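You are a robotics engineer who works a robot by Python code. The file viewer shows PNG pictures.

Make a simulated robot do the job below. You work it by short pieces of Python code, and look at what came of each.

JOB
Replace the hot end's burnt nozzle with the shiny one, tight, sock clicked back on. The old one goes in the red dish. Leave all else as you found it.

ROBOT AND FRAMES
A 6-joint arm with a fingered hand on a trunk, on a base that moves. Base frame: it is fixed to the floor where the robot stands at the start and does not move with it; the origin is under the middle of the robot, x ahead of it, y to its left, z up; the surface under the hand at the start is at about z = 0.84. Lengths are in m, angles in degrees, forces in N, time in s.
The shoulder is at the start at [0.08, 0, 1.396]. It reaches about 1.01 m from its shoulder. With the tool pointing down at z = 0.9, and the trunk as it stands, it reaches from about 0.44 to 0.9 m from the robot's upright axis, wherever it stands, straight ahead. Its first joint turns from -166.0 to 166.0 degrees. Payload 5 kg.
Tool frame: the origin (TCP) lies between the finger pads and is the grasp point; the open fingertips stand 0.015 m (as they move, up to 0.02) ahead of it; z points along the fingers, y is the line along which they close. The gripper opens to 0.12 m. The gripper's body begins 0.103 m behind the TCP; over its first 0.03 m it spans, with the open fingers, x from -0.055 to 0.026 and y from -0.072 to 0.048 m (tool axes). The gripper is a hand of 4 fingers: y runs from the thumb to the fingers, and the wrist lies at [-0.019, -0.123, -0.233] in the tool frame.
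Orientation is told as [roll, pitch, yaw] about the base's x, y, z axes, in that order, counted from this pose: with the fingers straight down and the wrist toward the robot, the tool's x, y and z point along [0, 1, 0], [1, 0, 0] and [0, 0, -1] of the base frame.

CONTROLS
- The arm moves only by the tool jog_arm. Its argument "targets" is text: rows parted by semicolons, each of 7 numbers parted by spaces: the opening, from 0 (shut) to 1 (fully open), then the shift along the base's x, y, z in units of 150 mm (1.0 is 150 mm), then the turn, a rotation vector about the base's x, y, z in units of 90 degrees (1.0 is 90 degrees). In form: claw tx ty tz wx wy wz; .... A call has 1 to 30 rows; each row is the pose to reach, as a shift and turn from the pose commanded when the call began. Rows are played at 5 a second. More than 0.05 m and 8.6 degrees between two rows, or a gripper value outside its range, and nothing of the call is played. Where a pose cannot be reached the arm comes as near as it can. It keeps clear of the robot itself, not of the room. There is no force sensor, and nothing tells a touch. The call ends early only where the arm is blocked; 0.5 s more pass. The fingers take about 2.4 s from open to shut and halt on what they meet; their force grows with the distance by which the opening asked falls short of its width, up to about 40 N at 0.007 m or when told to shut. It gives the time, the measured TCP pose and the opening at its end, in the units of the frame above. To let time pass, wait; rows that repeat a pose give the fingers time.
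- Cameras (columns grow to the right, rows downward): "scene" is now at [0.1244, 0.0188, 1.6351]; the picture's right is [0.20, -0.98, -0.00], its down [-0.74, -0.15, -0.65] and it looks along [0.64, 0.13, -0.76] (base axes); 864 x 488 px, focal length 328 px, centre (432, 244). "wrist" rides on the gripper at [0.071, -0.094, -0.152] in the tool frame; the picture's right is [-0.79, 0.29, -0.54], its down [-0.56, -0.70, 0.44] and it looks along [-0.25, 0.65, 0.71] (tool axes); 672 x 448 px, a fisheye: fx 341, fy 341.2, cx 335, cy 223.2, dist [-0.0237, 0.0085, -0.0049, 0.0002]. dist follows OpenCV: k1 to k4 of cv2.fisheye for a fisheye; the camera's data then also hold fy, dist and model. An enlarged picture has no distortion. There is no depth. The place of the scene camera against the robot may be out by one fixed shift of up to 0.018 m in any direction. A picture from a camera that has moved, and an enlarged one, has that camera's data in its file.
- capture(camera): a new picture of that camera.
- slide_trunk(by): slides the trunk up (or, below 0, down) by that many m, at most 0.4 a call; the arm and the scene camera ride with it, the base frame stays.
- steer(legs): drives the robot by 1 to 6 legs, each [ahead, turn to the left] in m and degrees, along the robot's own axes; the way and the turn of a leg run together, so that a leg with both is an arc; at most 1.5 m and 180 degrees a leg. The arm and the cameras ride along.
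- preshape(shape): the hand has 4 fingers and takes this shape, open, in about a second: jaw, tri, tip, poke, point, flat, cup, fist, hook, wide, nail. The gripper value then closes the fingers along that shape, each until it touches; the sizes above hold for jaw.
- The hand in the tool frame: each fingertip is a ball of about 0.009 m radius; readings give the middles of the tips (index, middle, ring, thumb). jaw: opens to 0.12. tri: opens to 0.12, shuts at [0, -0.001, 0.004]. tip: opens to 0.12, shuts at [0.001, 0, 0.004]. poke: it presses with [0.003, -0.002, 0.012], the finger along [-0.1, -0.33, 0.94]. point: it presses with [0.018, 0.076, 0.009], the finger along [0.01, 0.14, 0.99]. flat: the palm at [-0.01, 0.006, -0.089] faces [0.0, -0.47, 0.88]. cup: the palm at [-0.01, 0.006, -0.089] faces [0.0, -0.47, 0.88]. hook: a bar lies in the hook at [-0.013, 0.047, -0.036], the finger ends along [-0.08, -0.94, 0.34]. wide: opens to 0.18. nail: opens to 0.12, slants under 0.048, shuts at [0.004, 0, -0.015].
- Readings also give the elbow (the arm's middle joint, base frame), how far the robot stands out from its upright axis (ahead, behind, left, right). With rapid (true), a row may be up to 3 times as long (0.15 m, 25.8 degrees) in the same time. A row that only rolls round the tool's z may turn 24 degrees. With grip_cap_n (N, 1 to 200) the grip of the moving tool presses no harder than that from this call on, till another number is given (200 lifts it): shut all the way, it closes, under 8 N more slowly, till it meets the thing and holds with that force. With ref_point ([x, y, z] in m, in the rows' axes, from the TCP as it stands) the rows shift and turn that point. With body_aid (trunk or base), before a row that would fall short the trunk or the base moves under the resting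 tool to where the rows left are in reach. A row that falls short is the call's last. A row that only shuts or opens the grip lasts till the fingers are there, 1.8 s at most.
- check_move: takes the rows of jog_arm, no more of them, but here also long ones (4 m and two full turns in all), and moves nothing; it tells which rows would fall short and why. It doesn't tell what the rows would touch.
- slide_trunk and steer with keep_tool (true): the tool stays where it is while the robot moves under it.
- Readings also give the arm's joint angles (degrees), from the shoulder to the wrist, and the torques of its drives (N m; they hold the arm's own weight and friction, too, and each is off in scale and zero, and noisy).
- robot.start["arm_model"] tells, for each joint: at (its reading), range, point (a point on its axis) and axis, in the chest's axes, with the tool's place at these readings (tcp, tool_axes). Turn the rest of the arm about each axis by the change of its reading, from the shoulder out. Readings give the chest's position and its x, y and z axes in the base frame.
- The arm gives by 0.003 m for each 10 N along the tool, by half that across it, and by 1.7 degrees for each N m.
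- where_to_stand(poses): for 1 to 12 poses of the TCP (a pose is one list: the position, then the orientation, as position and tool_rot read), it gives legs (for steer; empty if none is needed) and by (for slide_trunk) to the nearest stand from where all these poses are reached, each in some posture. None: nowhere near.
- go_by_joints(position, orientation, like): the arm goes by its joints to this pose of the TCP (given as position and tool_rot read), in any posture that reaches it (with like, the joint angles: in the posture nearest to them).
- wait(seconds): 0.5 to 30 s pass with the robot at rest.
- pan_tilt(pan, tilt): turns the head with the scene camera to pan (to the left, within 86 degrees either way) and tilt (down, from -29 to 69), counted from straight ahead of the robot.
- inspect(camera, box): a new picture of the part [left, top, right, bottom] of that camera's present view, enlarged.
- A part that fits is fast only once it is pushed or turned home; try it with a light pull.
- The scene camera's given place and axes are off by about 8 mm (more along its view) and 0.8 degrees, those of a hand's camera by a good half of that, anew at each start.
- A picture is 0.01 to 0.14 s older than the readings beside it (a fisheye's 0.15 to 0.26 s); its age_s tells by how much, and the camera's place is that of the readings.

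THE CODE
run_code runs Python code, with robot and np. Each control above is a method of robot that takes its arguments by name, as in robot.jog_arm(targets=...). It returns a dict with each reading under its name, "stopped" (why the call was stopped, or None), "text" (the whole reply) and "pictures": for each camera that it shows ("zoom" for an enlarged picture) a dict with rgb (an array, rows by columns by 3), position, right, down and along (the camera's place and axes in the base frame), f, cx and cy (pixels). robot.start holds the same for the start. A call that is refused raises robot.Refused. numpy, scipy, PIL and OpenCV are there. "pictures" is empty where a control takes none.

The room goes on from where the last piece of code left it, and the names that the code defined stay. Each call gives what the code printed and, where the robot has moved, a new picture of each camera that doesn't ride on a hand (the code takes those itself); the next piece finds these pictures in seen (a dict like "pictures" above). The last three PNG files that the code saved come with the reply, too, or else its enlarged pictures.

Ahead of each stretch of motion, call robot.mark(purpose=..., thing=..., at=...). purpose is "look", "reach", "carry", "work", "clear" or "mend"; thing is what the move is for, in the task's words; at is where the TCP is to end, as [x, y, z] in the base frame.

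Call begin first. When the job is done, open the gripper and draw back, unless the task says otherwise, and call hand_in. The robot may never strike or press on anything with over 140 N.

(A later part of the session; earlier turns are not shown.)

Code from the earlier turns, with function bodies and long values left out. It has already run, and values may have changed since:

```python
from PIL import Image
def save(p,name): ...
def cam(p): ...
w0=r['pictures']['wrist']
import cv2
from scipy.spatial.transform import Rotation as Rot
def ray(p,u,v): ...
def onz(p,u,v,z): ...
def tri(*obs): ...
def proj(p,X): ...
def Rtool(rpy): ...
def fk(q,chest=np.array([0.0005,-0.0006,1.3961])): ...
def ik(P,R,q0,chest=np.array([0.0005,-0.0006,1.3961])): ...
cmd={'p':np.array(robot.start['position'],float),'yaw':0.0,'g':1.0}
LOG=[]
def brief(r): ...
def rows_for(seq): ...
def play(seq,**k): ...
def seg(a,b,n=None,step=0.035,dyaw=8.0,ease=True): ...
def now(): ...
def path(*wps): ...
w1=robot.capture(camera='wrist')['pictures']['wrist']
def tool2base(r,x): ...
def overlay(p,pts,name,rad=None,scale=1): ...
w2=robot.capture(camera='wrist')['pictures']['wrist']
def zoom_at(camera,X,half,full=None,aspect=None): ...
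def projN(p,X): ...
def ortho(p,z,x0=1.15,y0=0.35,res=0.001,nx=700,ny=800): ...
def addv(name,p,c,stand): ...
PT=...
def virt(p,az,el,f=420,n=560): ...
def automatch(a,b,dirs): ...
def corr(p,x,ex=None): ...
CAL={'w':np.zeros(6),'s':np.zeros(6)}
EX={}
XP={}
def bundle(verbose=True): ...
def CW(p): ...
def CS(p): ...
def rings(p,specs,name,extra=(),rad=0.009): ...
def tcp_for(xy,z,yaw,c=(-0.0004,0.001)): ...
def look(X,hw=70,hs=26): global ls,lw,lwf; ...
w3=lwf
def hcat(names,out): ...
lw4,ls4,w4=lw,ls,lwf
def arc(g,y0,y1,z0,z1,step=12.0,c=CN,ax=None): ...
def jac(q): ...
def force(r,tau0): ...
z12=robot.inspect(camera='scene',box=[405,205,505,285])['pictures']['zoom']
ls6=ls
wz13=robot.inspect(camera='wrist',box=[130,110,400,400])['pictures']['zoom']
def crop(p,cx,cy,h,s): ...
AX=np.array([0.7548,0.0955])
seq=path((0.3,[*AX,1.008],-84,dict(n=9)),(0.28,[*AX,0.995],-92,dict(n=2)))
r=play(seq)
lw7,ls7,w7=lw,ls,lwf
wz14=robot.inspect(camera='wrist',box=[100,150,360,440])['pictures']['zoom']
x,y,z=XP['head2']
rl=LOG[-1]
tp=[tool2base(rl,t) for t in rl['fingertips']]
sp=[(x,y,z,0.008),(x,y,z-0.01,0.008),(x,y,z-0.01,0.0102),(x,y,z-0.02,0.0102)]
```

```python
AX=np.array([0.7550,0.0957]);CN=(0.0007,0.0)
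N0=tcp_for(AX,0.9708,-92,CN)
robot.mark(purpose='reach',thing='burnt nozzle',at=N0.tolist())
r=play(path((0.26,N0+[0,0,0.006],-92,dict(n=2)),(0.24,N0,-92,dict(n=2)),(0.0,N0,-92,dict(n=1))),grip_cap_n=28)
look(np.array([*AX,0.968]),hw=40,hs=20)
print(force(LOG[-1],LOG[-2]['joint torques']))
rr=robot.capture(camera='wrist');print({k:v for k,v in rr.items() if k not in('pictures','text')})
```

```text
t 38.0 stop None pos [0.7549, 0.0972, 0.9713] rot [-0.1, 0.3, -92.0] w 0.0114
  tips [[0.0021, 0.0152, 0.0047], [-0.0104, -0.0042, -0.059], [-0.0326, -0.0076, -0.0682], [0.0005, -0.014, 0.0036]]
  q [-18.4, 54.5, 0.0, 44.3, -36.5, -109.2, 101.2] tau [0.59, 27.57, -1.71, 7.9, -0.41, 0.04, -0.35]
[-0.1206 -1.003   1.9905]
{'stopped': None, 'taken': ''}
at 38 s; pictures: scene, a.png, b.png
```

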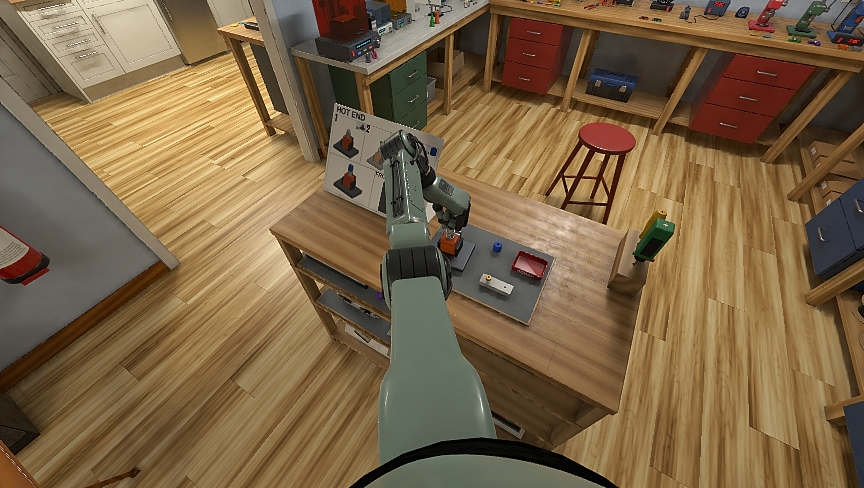

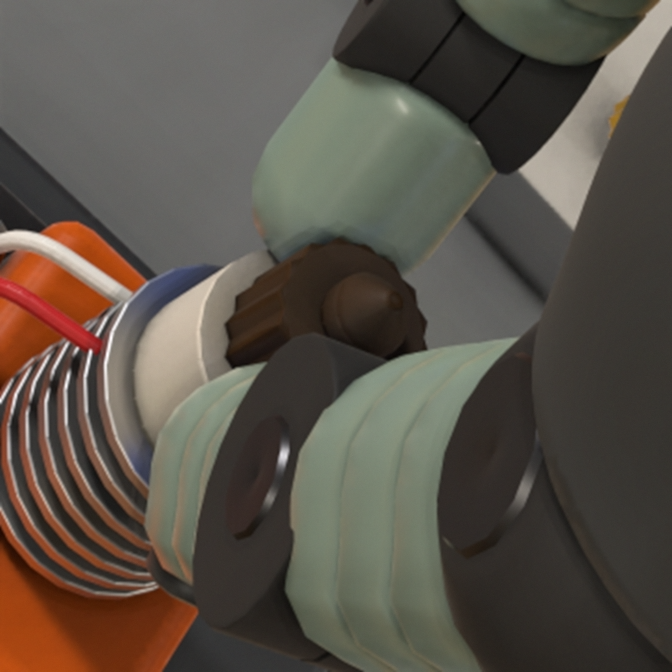

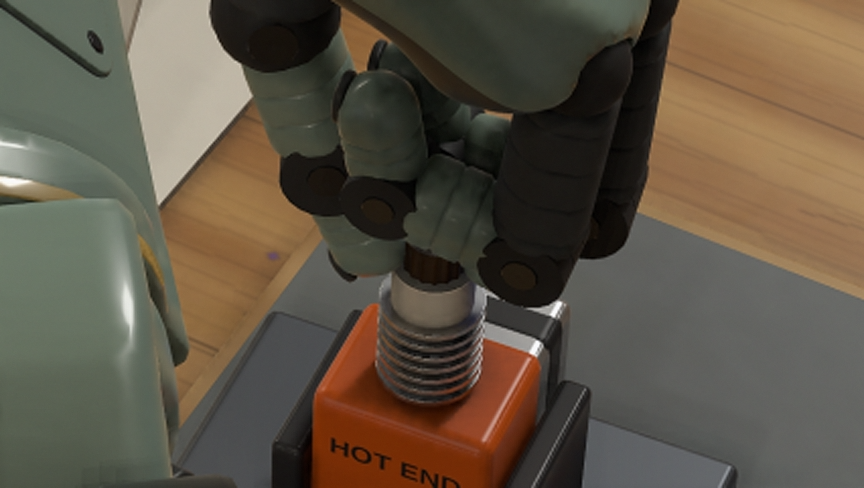

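```python
CN=(0.0010,0.0004)
g0=dict(w=lw,s=ls,r=LOG[-1])
robot.mark(purpose='work',thing='burnt nozzle',at=tcp_for(AX,0.971,94,CN).tolist())
r=play(arc(0,-92,-58,0.9708,0.9708,step=6,c=CN))
look(np.array([*AX,0.968]),hw=40,hs=20)
print(force(LOG[-1],LOG[-2]['joint torques']))
```

```text
t 40.0 stop None pos [0.7545, 0.0972, 0.9716] rot [0.1, -0.4, -58.0] w 0.0106
  tips [[0.0022, 0.0135, 0.0041], [-0.0107, -0.0044, -0.0624], [-0.0328, -0.0067, -0.0724], [0.0031, -0.0132, 0.0035]]
  q [-17.9, 40.2, 0.0, 72.1, -36.6, -99.4, 65.5] tau [2.94, 21.78, -1.35, 8.62, -0.79, -0.08, -0.58]
[-0.0295  3.7008  5.2426]
at 40 s; pictures: scene, a.png, b.png
```

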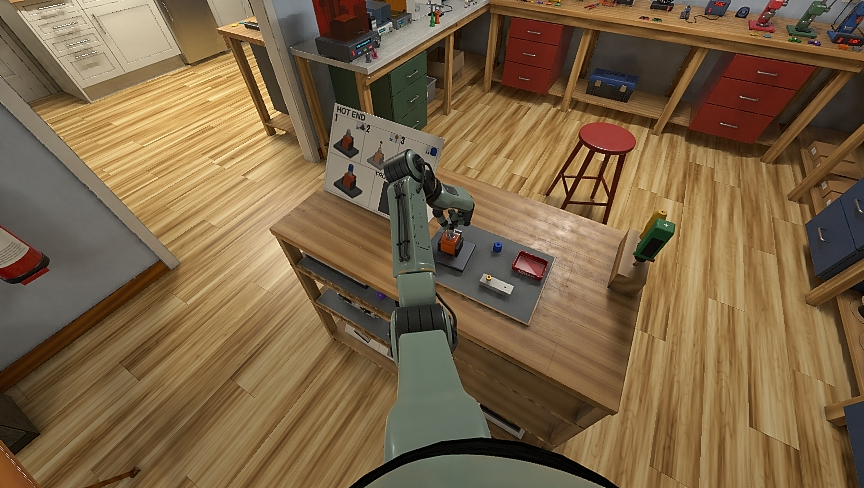

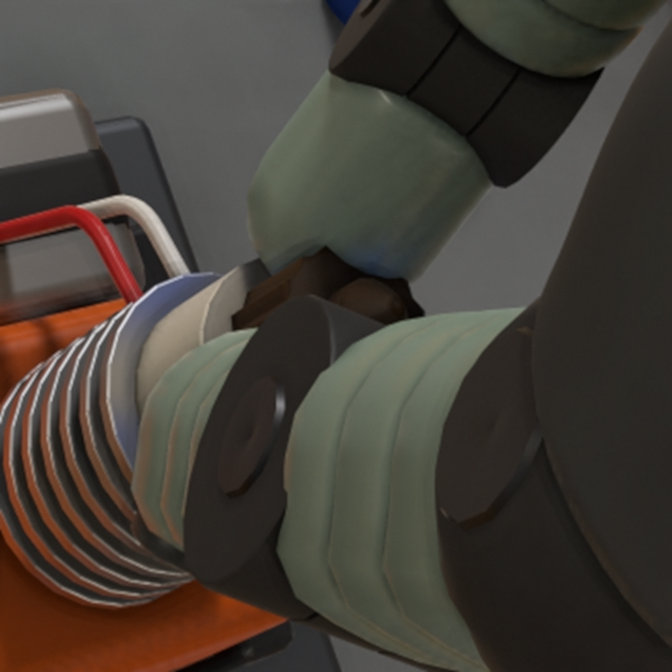

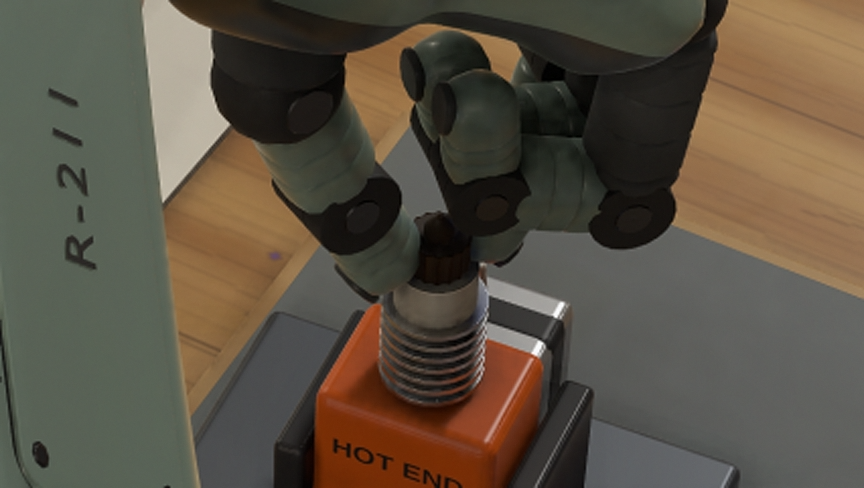

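```python
g1=dict(w=lw,s=ls,r=LOG[-1])
Image.fromarray(np.hstack([crop(g0['s'],435,275,55,6),crop(ls,435,275,55,6)])).save('a.png')
Image.fromarray(np.hstack([crop(g0['w'],310,310,130,3),crop(lw,310,310,130,3)])).save('b.png')
print(cam(g0['s']),cam(ls));print(cam(g0['w']),cam(lw))
```

```text
{'position': array([0.124 , 0.0188, 1.6352]), 'right': array([ 0.196 , -0.9806,  0.    ]), 'down': array([-0.7444, -0.1488, -0.651 ]), 'along': array([ 0.6383,  0.1276, -0.7591]), 'f': 3993.3, 'cx': 206.9, 'cy': 463.0, 'age_s': 0.031} {'position': array([0.1246, 0.0195, 1.6351]), 'right': array([ 0.1963, -0.9806,  0.0004]), 'down': array([-0.7446, -0.1493, -0.6506]), 'along': array([ 0.638 ,  0.1274, -0.7594]), 'f': 3993.3, 'cx': 206.9, 'cy': 463.0, 'age_s': 0.022}
{'position': array([0.8306, 0.1893, 1.1242]), 'right': array([-0.7985, -0.2619,  0.5421]), 'down': array([-0.5352,  0.7211, -0.4399]), 'along': array([-0.2756, -0.6414, -0.716 ]), 'f': 2506.8, 'cx': 305.0, 'cy': -125.6, 'age_s': 0.174} {'position': array([0.7638, 0.2165, 1.1242]), 'right': array([-0.5192, -0.6595,  0.5435]), 'down': array([-0.8437,  0.2943, -0.449 ]), 'along': array([ 0.1362, -0.6917, -0.7092]), 'f': 2506.8, 'cx': 312.9, 'cy': -125.6, 'age_s': 0.165}
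at 40 s; pictures: a.png, b.png
```

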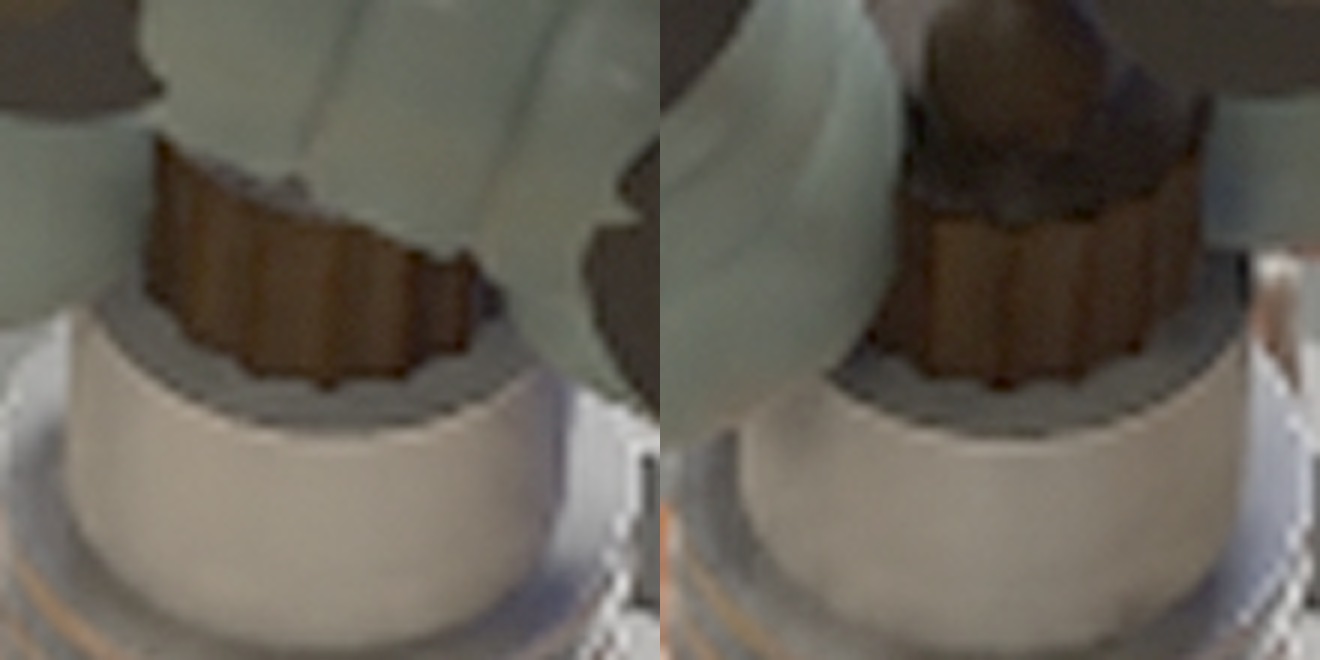

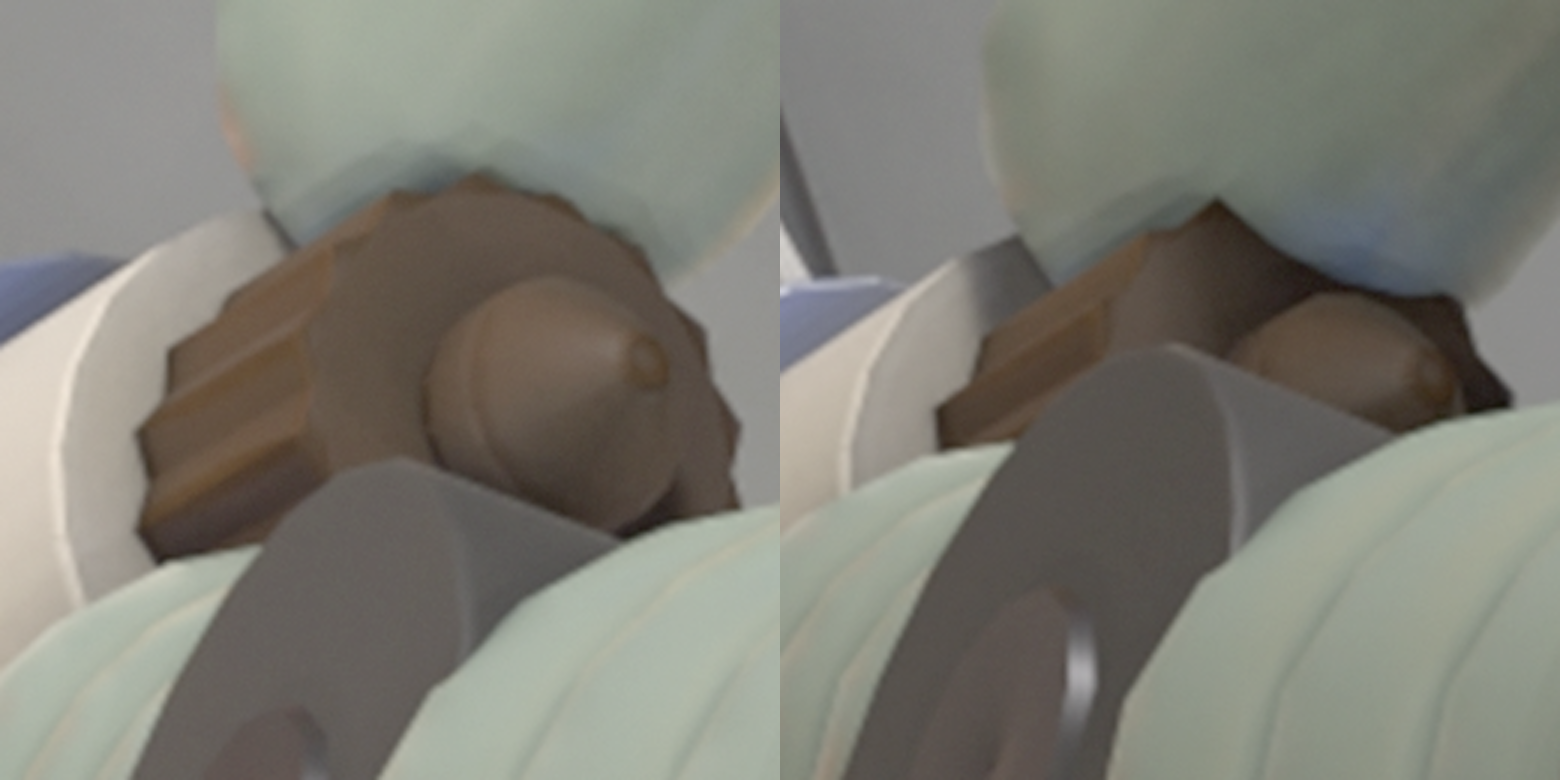

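```python
r=play(arc(0,-58,-47,0.9708,0.9708,step=6,c=CN))
look(np.array([*AX,0.968]),hw=40,hs=20)
g2=dict(w=lw,s=ls,r=LOG[-1])
Image.fromarray(np.hstack([crop(g1['s'],435,275,55,6),crop(ls,435,275,55,6)])).save('c.png')
```

```text
t 41.0 stop None pos [0.7564, 0.0979, 0.9708] rot [-0.1, -0.1, -47.1] w 0.011
  tips [[0.0016, 0.012, 0.0044], [-0.0107, -0.0047, -0.0663], [-0.0335, -0.0068, -0.0747], [0.0029, -0.0115, 0.0035]]
  q [-16.8, 37.4, 0.0, 77.4, -33.0, -95.4, 54.9] tau [3.87, 21.81, -1.81, 8.43, -1.09, 0.08, -0.59]
at 41 s; pictures: scene, a.png, b.png, c.png
```

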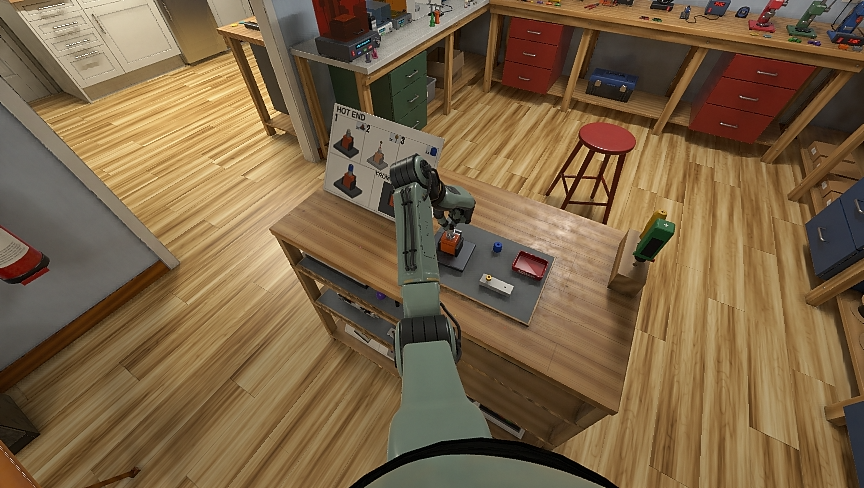

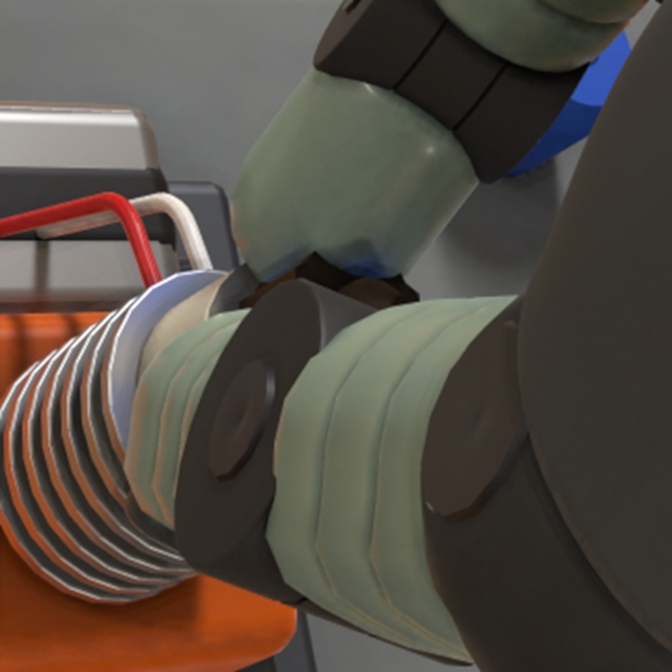

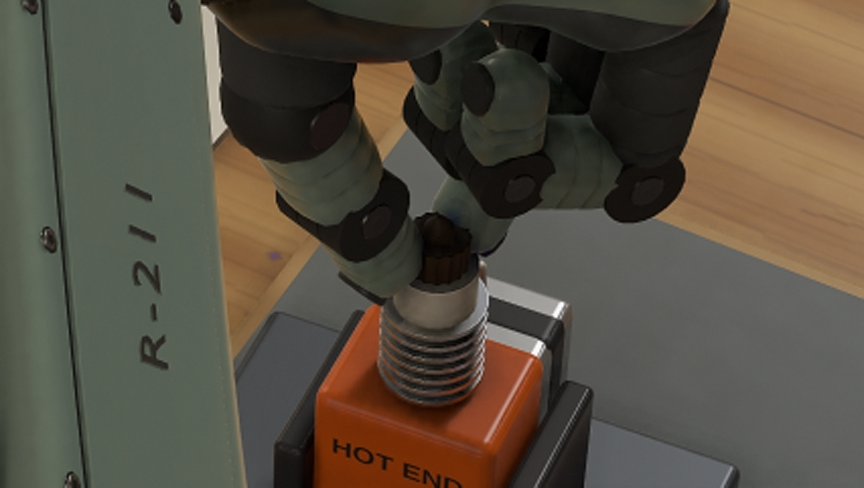

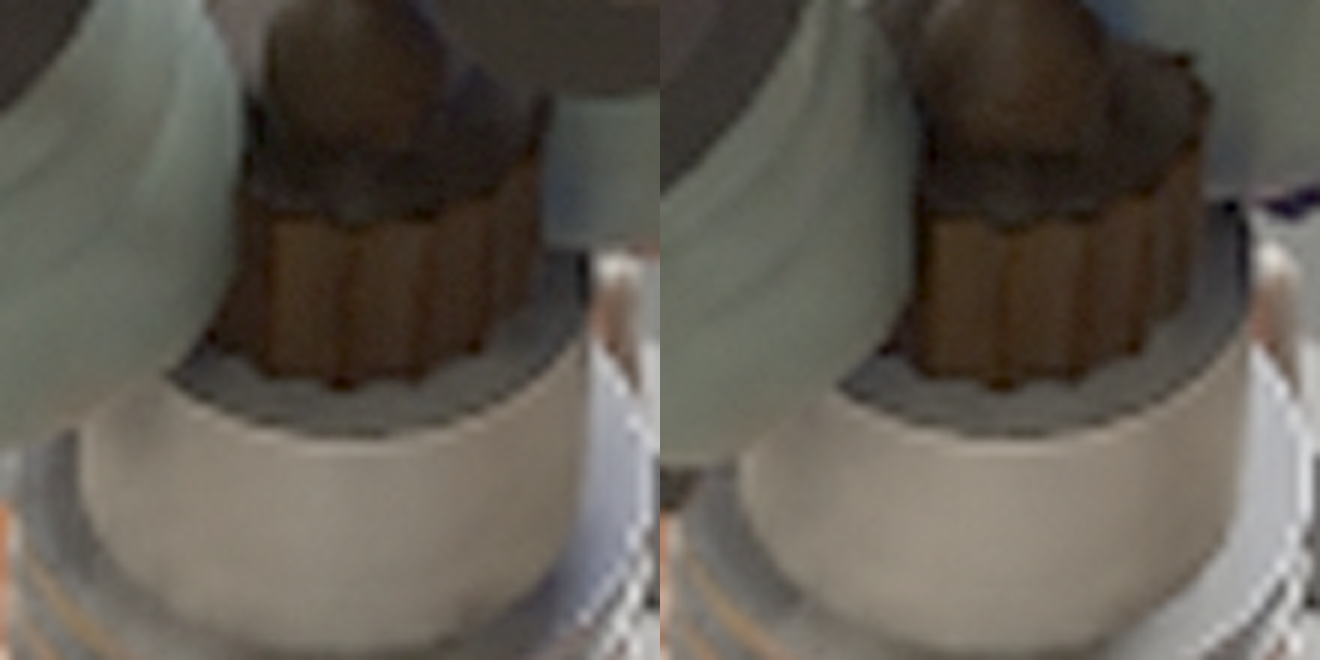

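```python
x,y=AX;z=0.971
sp=[(x,y,z,0.0075),(x,y,z-0.0095,0.0075),(x,y,z-0.0095,0.010),(x,y,z-0.02,0.010),(x,y,z-0.02,0.013)]
for g,n in ((g0,'a.png'),(g1,'b.png'),(g2,'c.png')):
    rl=g['r'];tp=[tool2base(rl,rl['fingertips'][i]) for i in (0,3)]
    print([ (np.round(np.hypot(*(t[:2]-AX)),4),np.round(t[2],4)) for t in tp], Rtool(rl['tool_rot']).T@(np.array([x,y,z])-rl['position']))
    rings(CW(g['w']),sp,'t1.png',tp);rings(CS(g['s']),sp,'t2.png',tp);hcat(['t1.png','t2.png'],n)
```

```text
[(np.float64(0.0138), np.float64(0.9665)), (np.float64(0.0155), np.float64(0.9678))] [0.0002 0.0015 0.0003]
[(np.float64(0.0123), np.float64(0.9676)), (np.float64(0.0151), np.float64(0.968))] [-0.0004  0.0015  0.0006]
[(np.float64(0.0121), np.float64(0.9664)), (np.float64(0.0133), np.float64(0.9673))] [-0.0025  0.0007 -0.0002]
at 41 s; pictures: a.png, b.png, c.png
```

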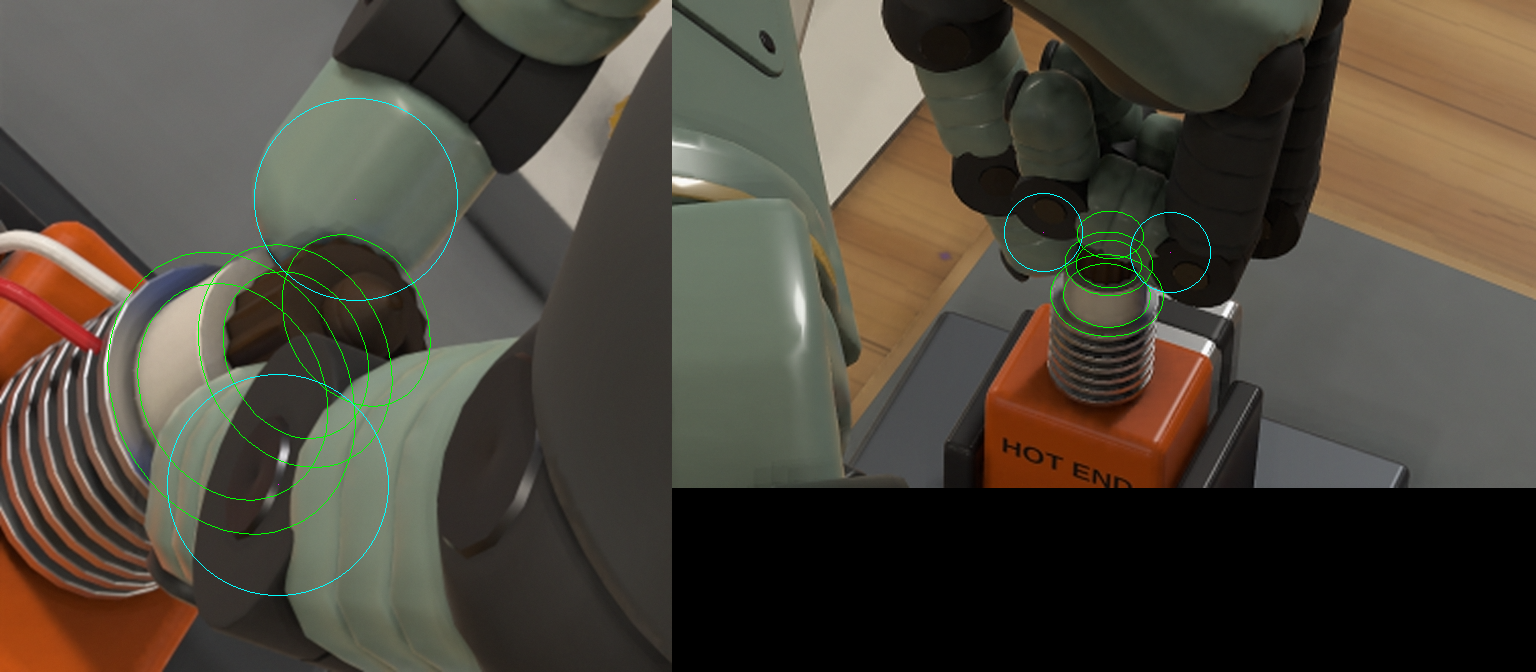

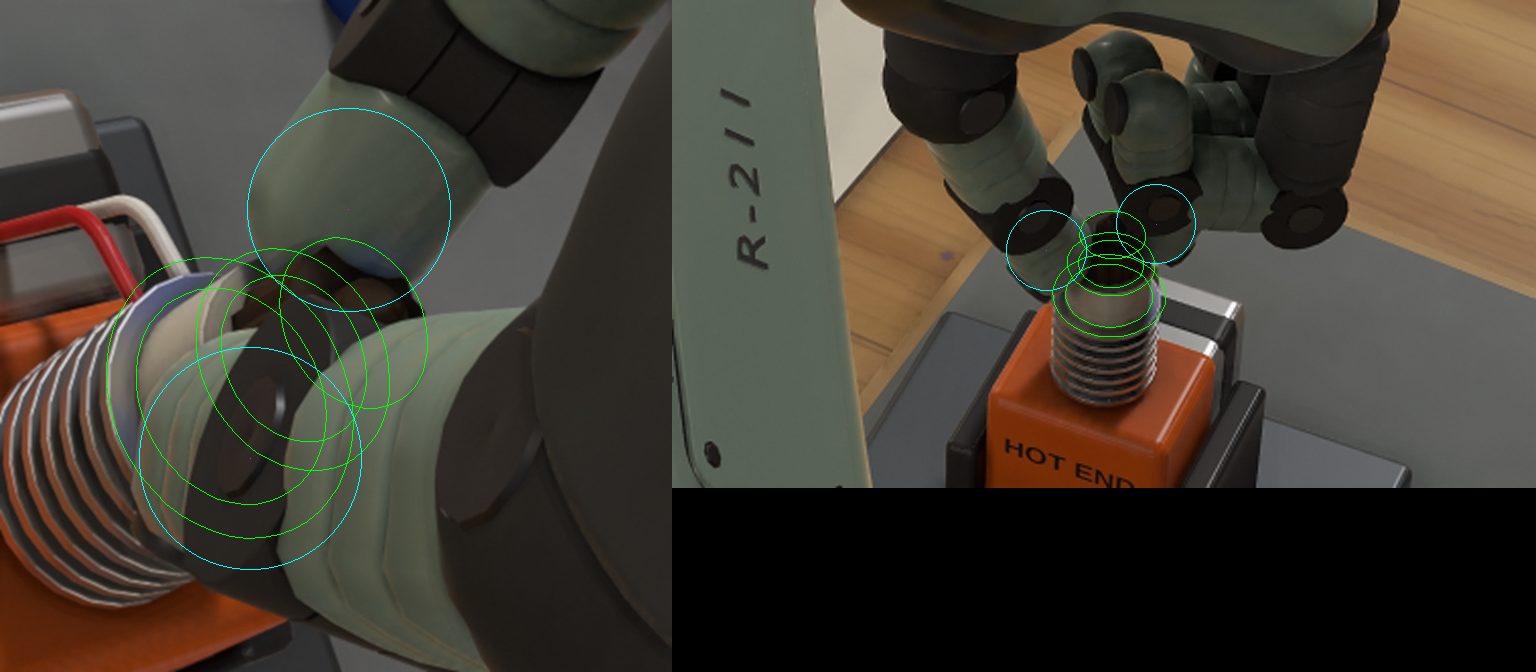

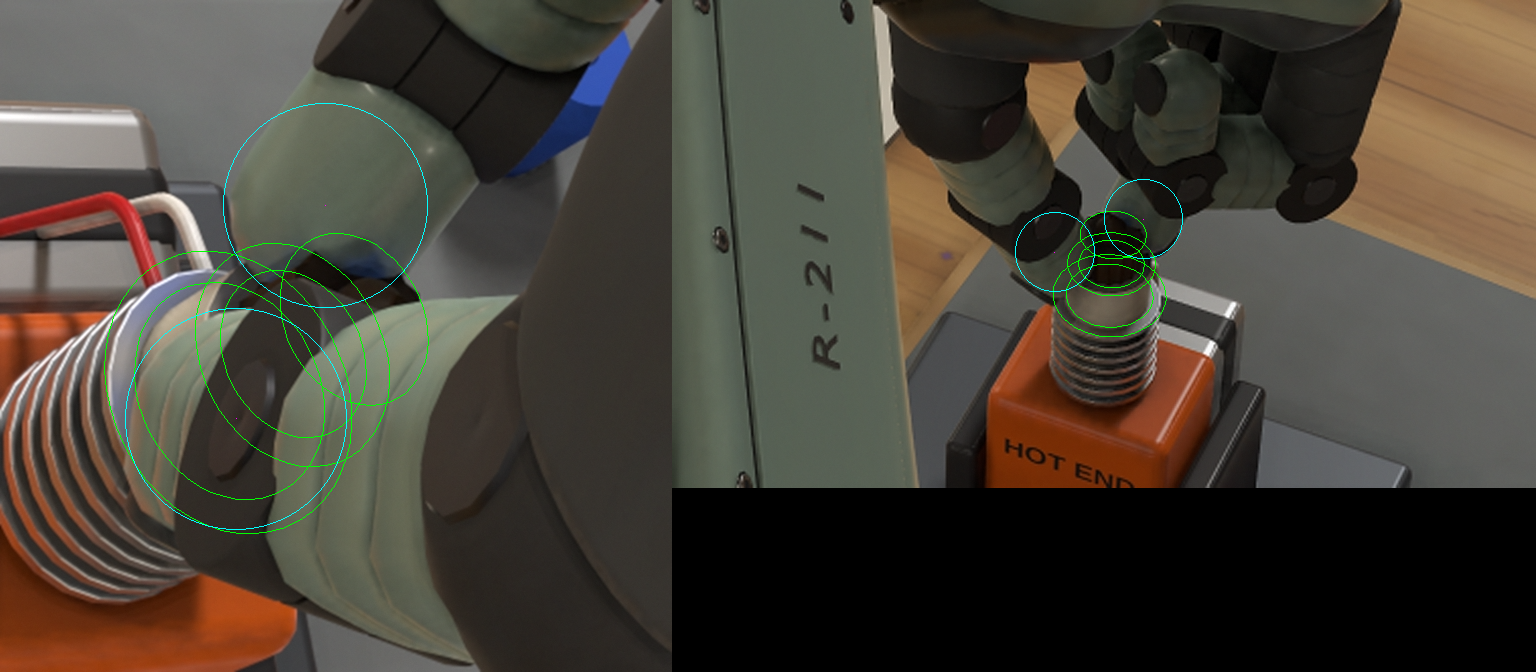

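```python
cmd['p']=cmd['p']+np.array([0.0004,0.0007,-0.0009])
CN=(0.0017,0.0004)
N0=tcp_for(AX,0.9710,-92,CN)
robot.mark(purpose='mend',thing='burnt nozzle',at=N0.tolist())
seq=[(0.24,cmd['p'].copy(),cmd['yaw'])]+arc(0.24,-47,-92,0.9705,0.9710,step=16,c=CN)
r=play(seq)
look(np.array([*AX,0.968]),hw=40,hs=20)
g3=dict(w=lw,s=ls,r=LOG[-1])
```

```text
t 43.5 stop None pos [0.753, 0.0965, 0.9713] rot [0.2, 0.0, -92.0] w 0.0301
  tips [[0.0004, 0.0238, 0.0051], [-0.0122, -0.005, -0.0559], [-0.0332, -0.0096, -0.0655], [0.0, -0.0237, 0.0024]]
  q [-18.4, 53.7, 0.0, 45.8, -36.8, -109.7, 100.9] tau [1.78, 27.86, -1.66, 9.6, -0.79, -0.07, -0.41]
at 43 s; pictures: scene, a.png, b.png
```

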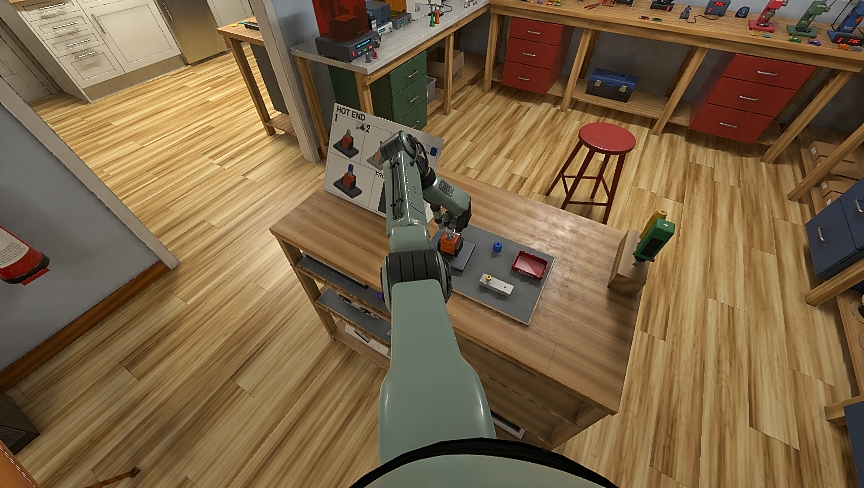

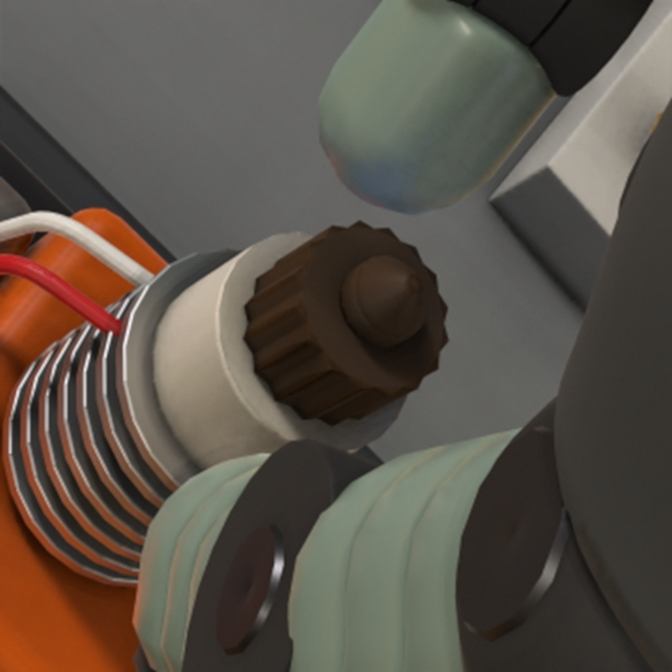

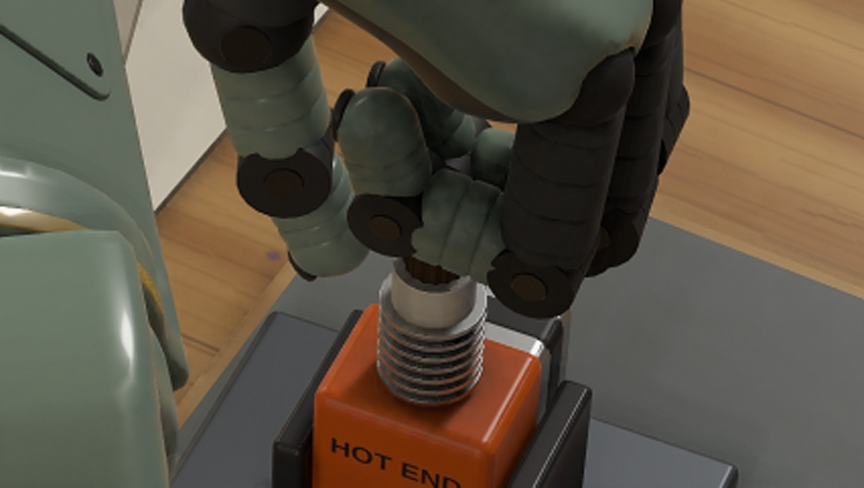

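```python
# wrist camera's fixed place in the tool frame, averaged over the views so far
def toolcam(pairs):
    ps=[];Rs=[]
    for p,r_ in pairs:
        q=CW(p);R=Rtool(r_['tool_rot']);ps.append(R.T@(q['position']-np.array(r_['position'])));Rs.append(Rot.from_matrix(R.T@np.array([q['right'],q['down'],q['along']]).T))
    return np.mean(ps,0),Rot.concatenate(Rs).mean().as_matrix(),np.std(ps,0)
TCp,TCR,sd=toolcam([(w0,robot.start),(w1,LOG[0]),(w2,LOG[1]),(w3,LOG[4]),(w4,LOG[7]),(g0['w'],g0['r']),(g1['w'],g1['r']),(g2['w'],g2['r']),(g3['w'],g3['r'])])
print(TCp,sd)
def TC(p):
    q=dict(p);q.update(position=TCp,right=TCR[:,0],down=TCR[:,1],along=TCR[:,2]);return q
for g,(u,v) in ((g0,(395,300)),(g1,(397,306)),(g3,(413,283))):
    for zt_ in (-0.005,-0.006,-0.007): print(onz(TC(g['w']),u,v,zt_),end=' ')
    print()
print(tri((CW(lw7),335,335),(CS(ls7),439,243)),tri((CW(lw7),312,347),(CS(ls7),437,259)))
```

```text
[ 0.075  -0.1121 -0.1657] [0.0011 0.0011 0.0005]
[-0.001   0.0024 -0.005 ] [-0.0005  0.0017 -0.006 ] [-0.     0.001 -0.007] 
[-0.0006  0.0016 -0.005 ] [-0.0002  0.0009 -0.006 ] [ 0.0003  0.0001 -0.007 ] 
[ 0.0002  0.0018 -0.005 ] [ 0.0007  0.0011 -0.006 ] [ 0.0011  0.0004 -0.007 ] 
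(array([0.7557, 0.0965, 0.9751]), [0.0007, 0.0007]) (array([0.7556, 0.0965, 0.9697]), [0.0004, 0.0004])
at 43 s; pictures: none, as the robot has not moved
```

```python
AX=np.array([0.7541,0.0950]);N0=tcp_for(AX,0.9708,-92,CN)
robot.mark(purpose='work',thing='burnt nozzle',at=tcp_for(AX,0.9708,-58,CN).tolist())
r=play([(0.24,N0,-92),(0.0,N0,-92),(0.0,N0,-92)],grip_cap_n=200)
look(np.array([*AX,0.968]),hw=40,hs=20);g4=dict(w=lw,s=ls,r=LOG[-1])
r=play([(0,tcp_for(AX,0.9708,y,CN),y) for y in (-75,-58)])
look(np.array([*AX,0.968]),hw=40,hs=20);g5=dict(w=lw,s=ls,r=LOG[-1])
Image.fromarray(np.hstack([crop(g4['s'],435,275,55,6),crop(ls,435,275,55,6)])).save('b.png')
save(g4['w'],'t1.png');save(lw,'t2.png');hcat(['t1.png','t2.png'],'a.png')
```

```text
t 45.1 stop None pos [0.7514, 0.0943, 0.9709] rot [0.1, -0.1, -92.0] w 0.0101
  tips [[0.0033, 0.0108, 0.0045], [-0.0123, -0.0035, -0.0603], [-0.0326, -0.0102, -0.0705], [0.0004, -0.014, 0.0029]]
  q [-18.4, 53.5, 0.0, 46.2, -37.0, -109.9, 100.7] tau [0.99, 28.02, -1.73, 8.83, -0.87, 0.12, -0.39]
t 46.1 stop None pos [0.7526, 0.0934, 0.9712] rot [0.0, -0.1, -58.0] w 0.0092
  tips [[0.0024, 0.0107, 0.0036], [-0.0103, -0.0029, -0.0691], [-0.0324, -0.0053, -0.077], [0.0008, -0.0147, 0.0031]]
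  q [-17.7, 40.0, 0.0, 72.7, -36.3, -99.6, 65.2] tau [1.68, 24.44, -1.35, 7.9, -0.67, 0.66, -0.42]
at 46 s; pictures: scene, b.png, a.png
```

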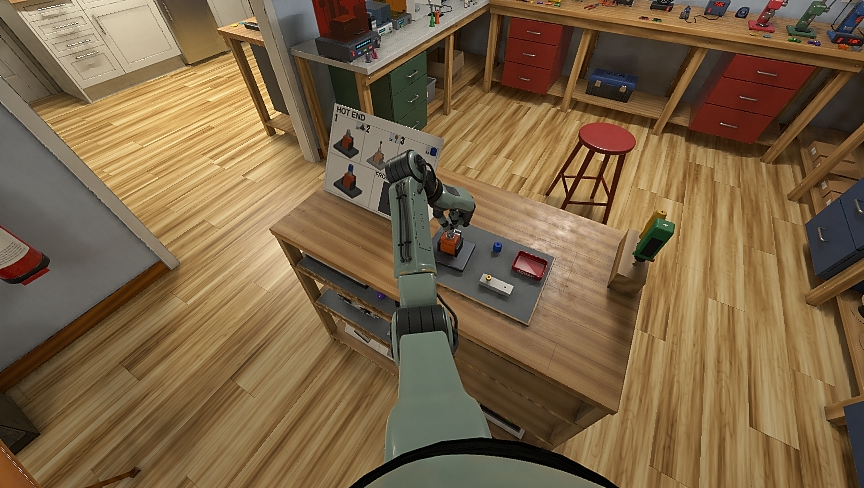

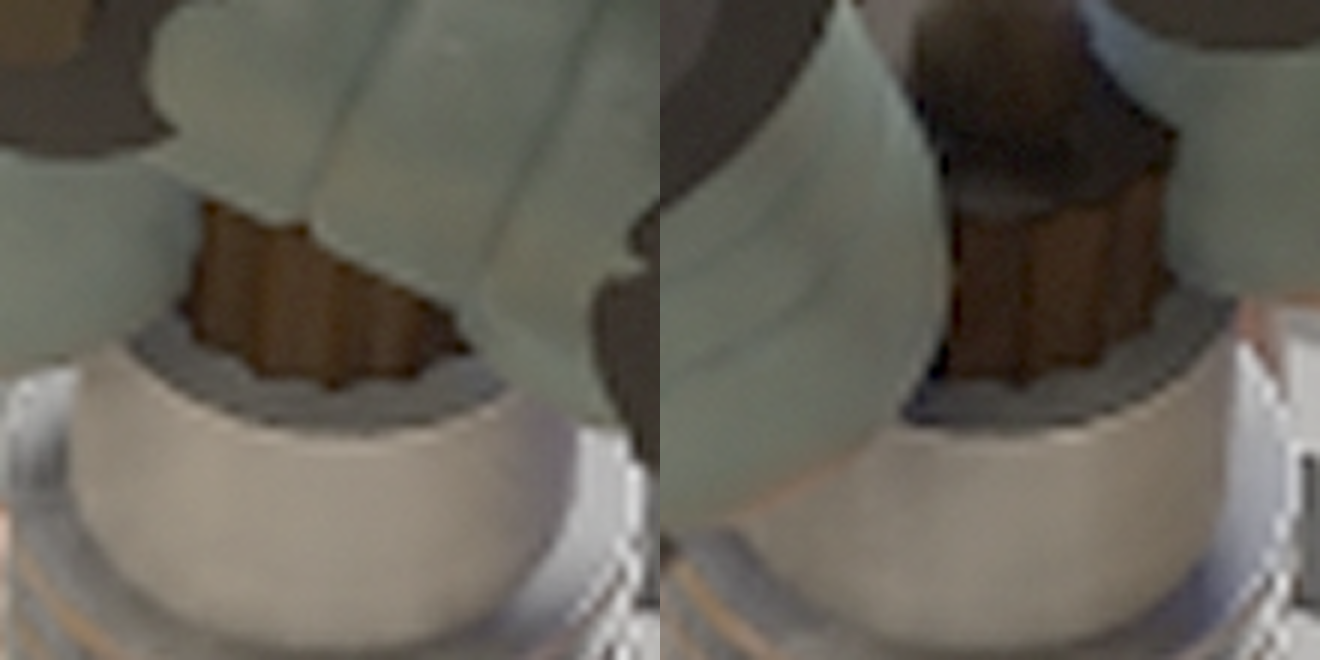

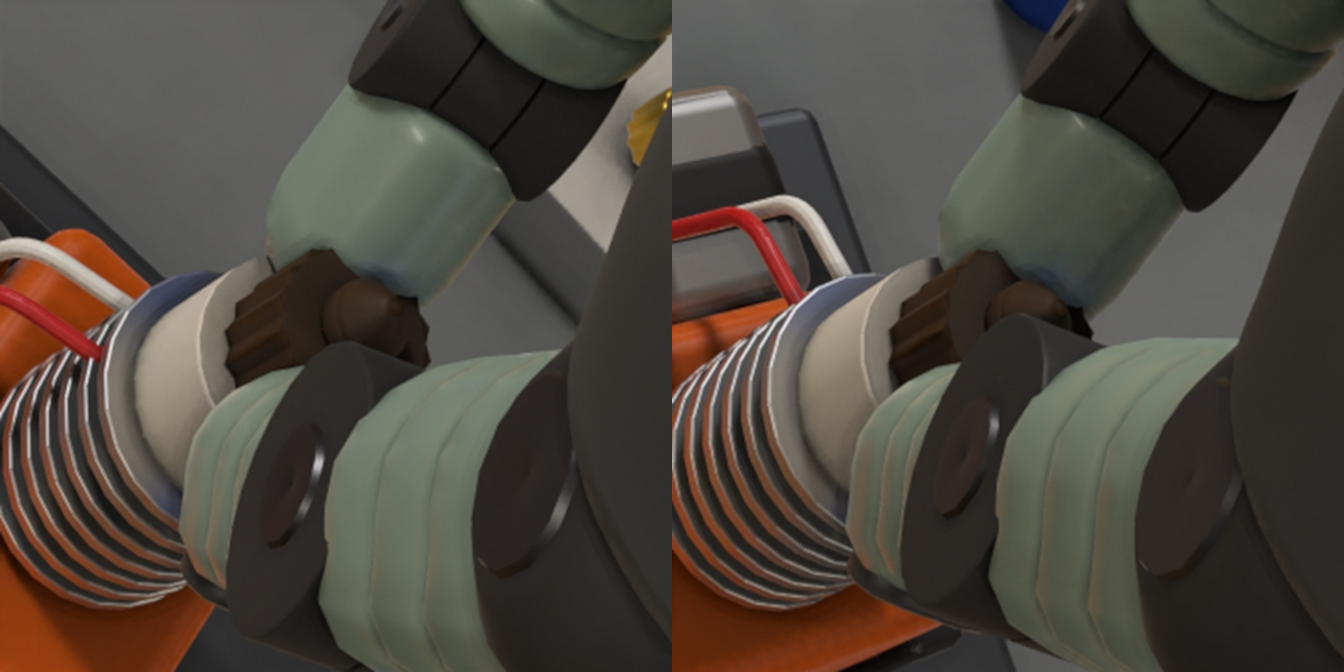

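```python
AX=np.array([0.7545,0.0955]);CN=(0.0014,0.0)
robot.mark(purpose='work',thing='burnt nozzle',at=tcp_for(AX,0.9713,94,CN).tolist())
r=play(arc(0,-58,94,0.9708,0.9713,step=14,c=CN),grip_cap_n=25)
look(np.array([*AX,0.968]),hw=40,hs=20);g6=dict(w=lw,s=ls,r=LOG[-1])
```

```text
t 49.0 stop None pos [0.7549, 0.0966, 0.9708] rot [-0.3, -0.5, 94.1] w 0.0095
  tips [[0.0039, 0.0118, 0.003], [-0.0103, -0.0029, -0.0691], [-0.0329, -0.0049, -0.0782], [0.0003, -0.0133, 0.0032]]
  q [2.2, 56.7, 0.0, 39.8, 37.8, -98.7, -91.2] tau [1.93, 27.3, -1.36, 8.12, 1.25, -0.85, -0.27]
at 49 s; pictures: scene, a.png, b.png
```

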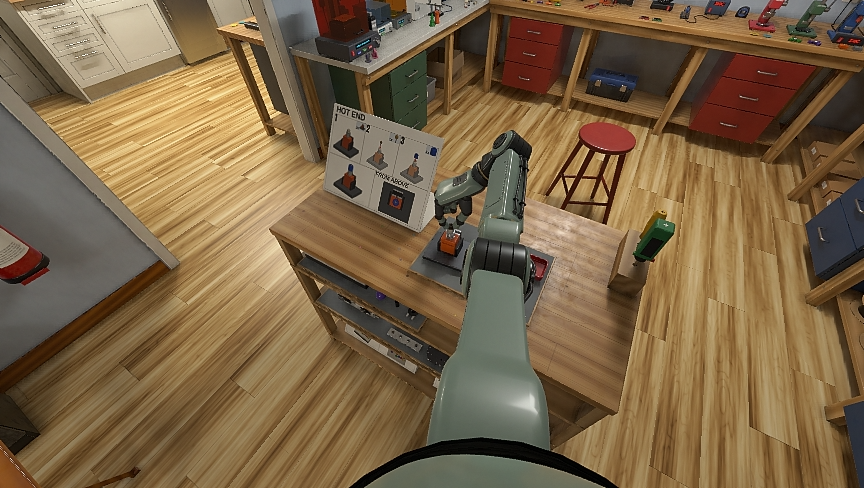

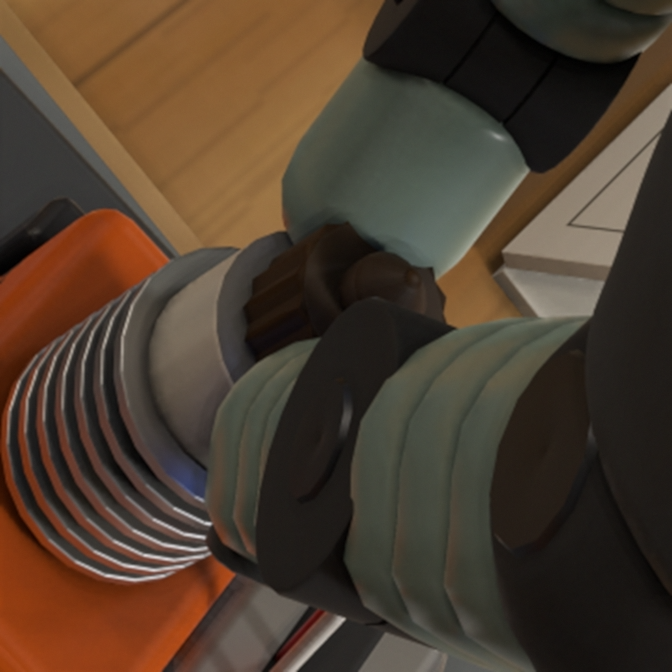

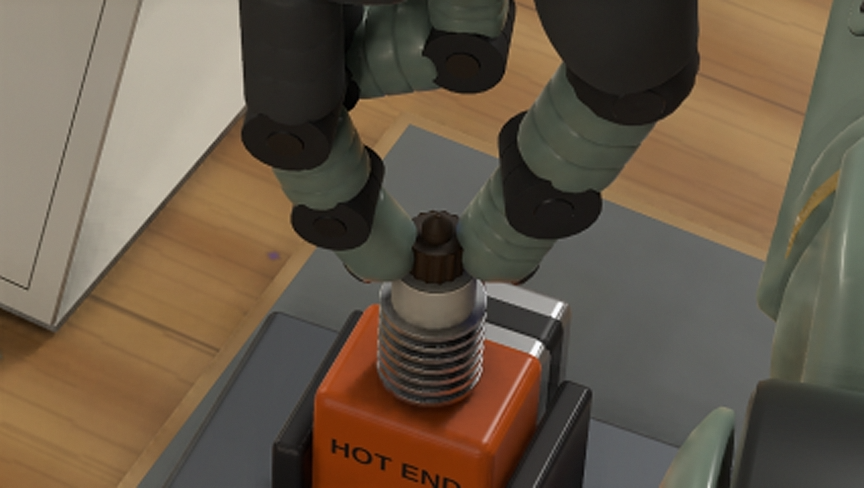

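```python
def rect(p,X,half=0.016,n=640,g=0.6):
    # resample the picture about the point X at a fixed scale (20 px per mm by default)
    d=np.array(X)-p['position'];d/=np.linalg.norm(d);r_=np.cross(d,[0,0,1.]);r_/=np.linalg.norm(r_);dn=np.cross(d,r_)
    J,I=np.meshgrid(np.linspace(-half,half,n),np.linspace(-half,half,n))
    uv=projN(p,np.array(X)+J[...,None]*r_+I[...,None]*dn).astype(np.float32)
    a=cv2.remap(np.asarray(p['rgb']).astype(np.uint8),uv[...,0],uv[...,1],cv2.INTER_CUBIC)
    return (255*(a/255.)**g).astype(np.uint8)
Xc=[*AX,0.964]
Image.fromarray(np.hstack([rect(CS(ls7),Xc),rect(CS(g6['s']),Xc)])).save('a.png')
Image.fromarray(np.hstack([rect(CW(g4['w']),Xc),rect(CW(g6['w']),Xc)])).save('b.png')
```

```text
at 49 s; pictures: a.png, b.png
```

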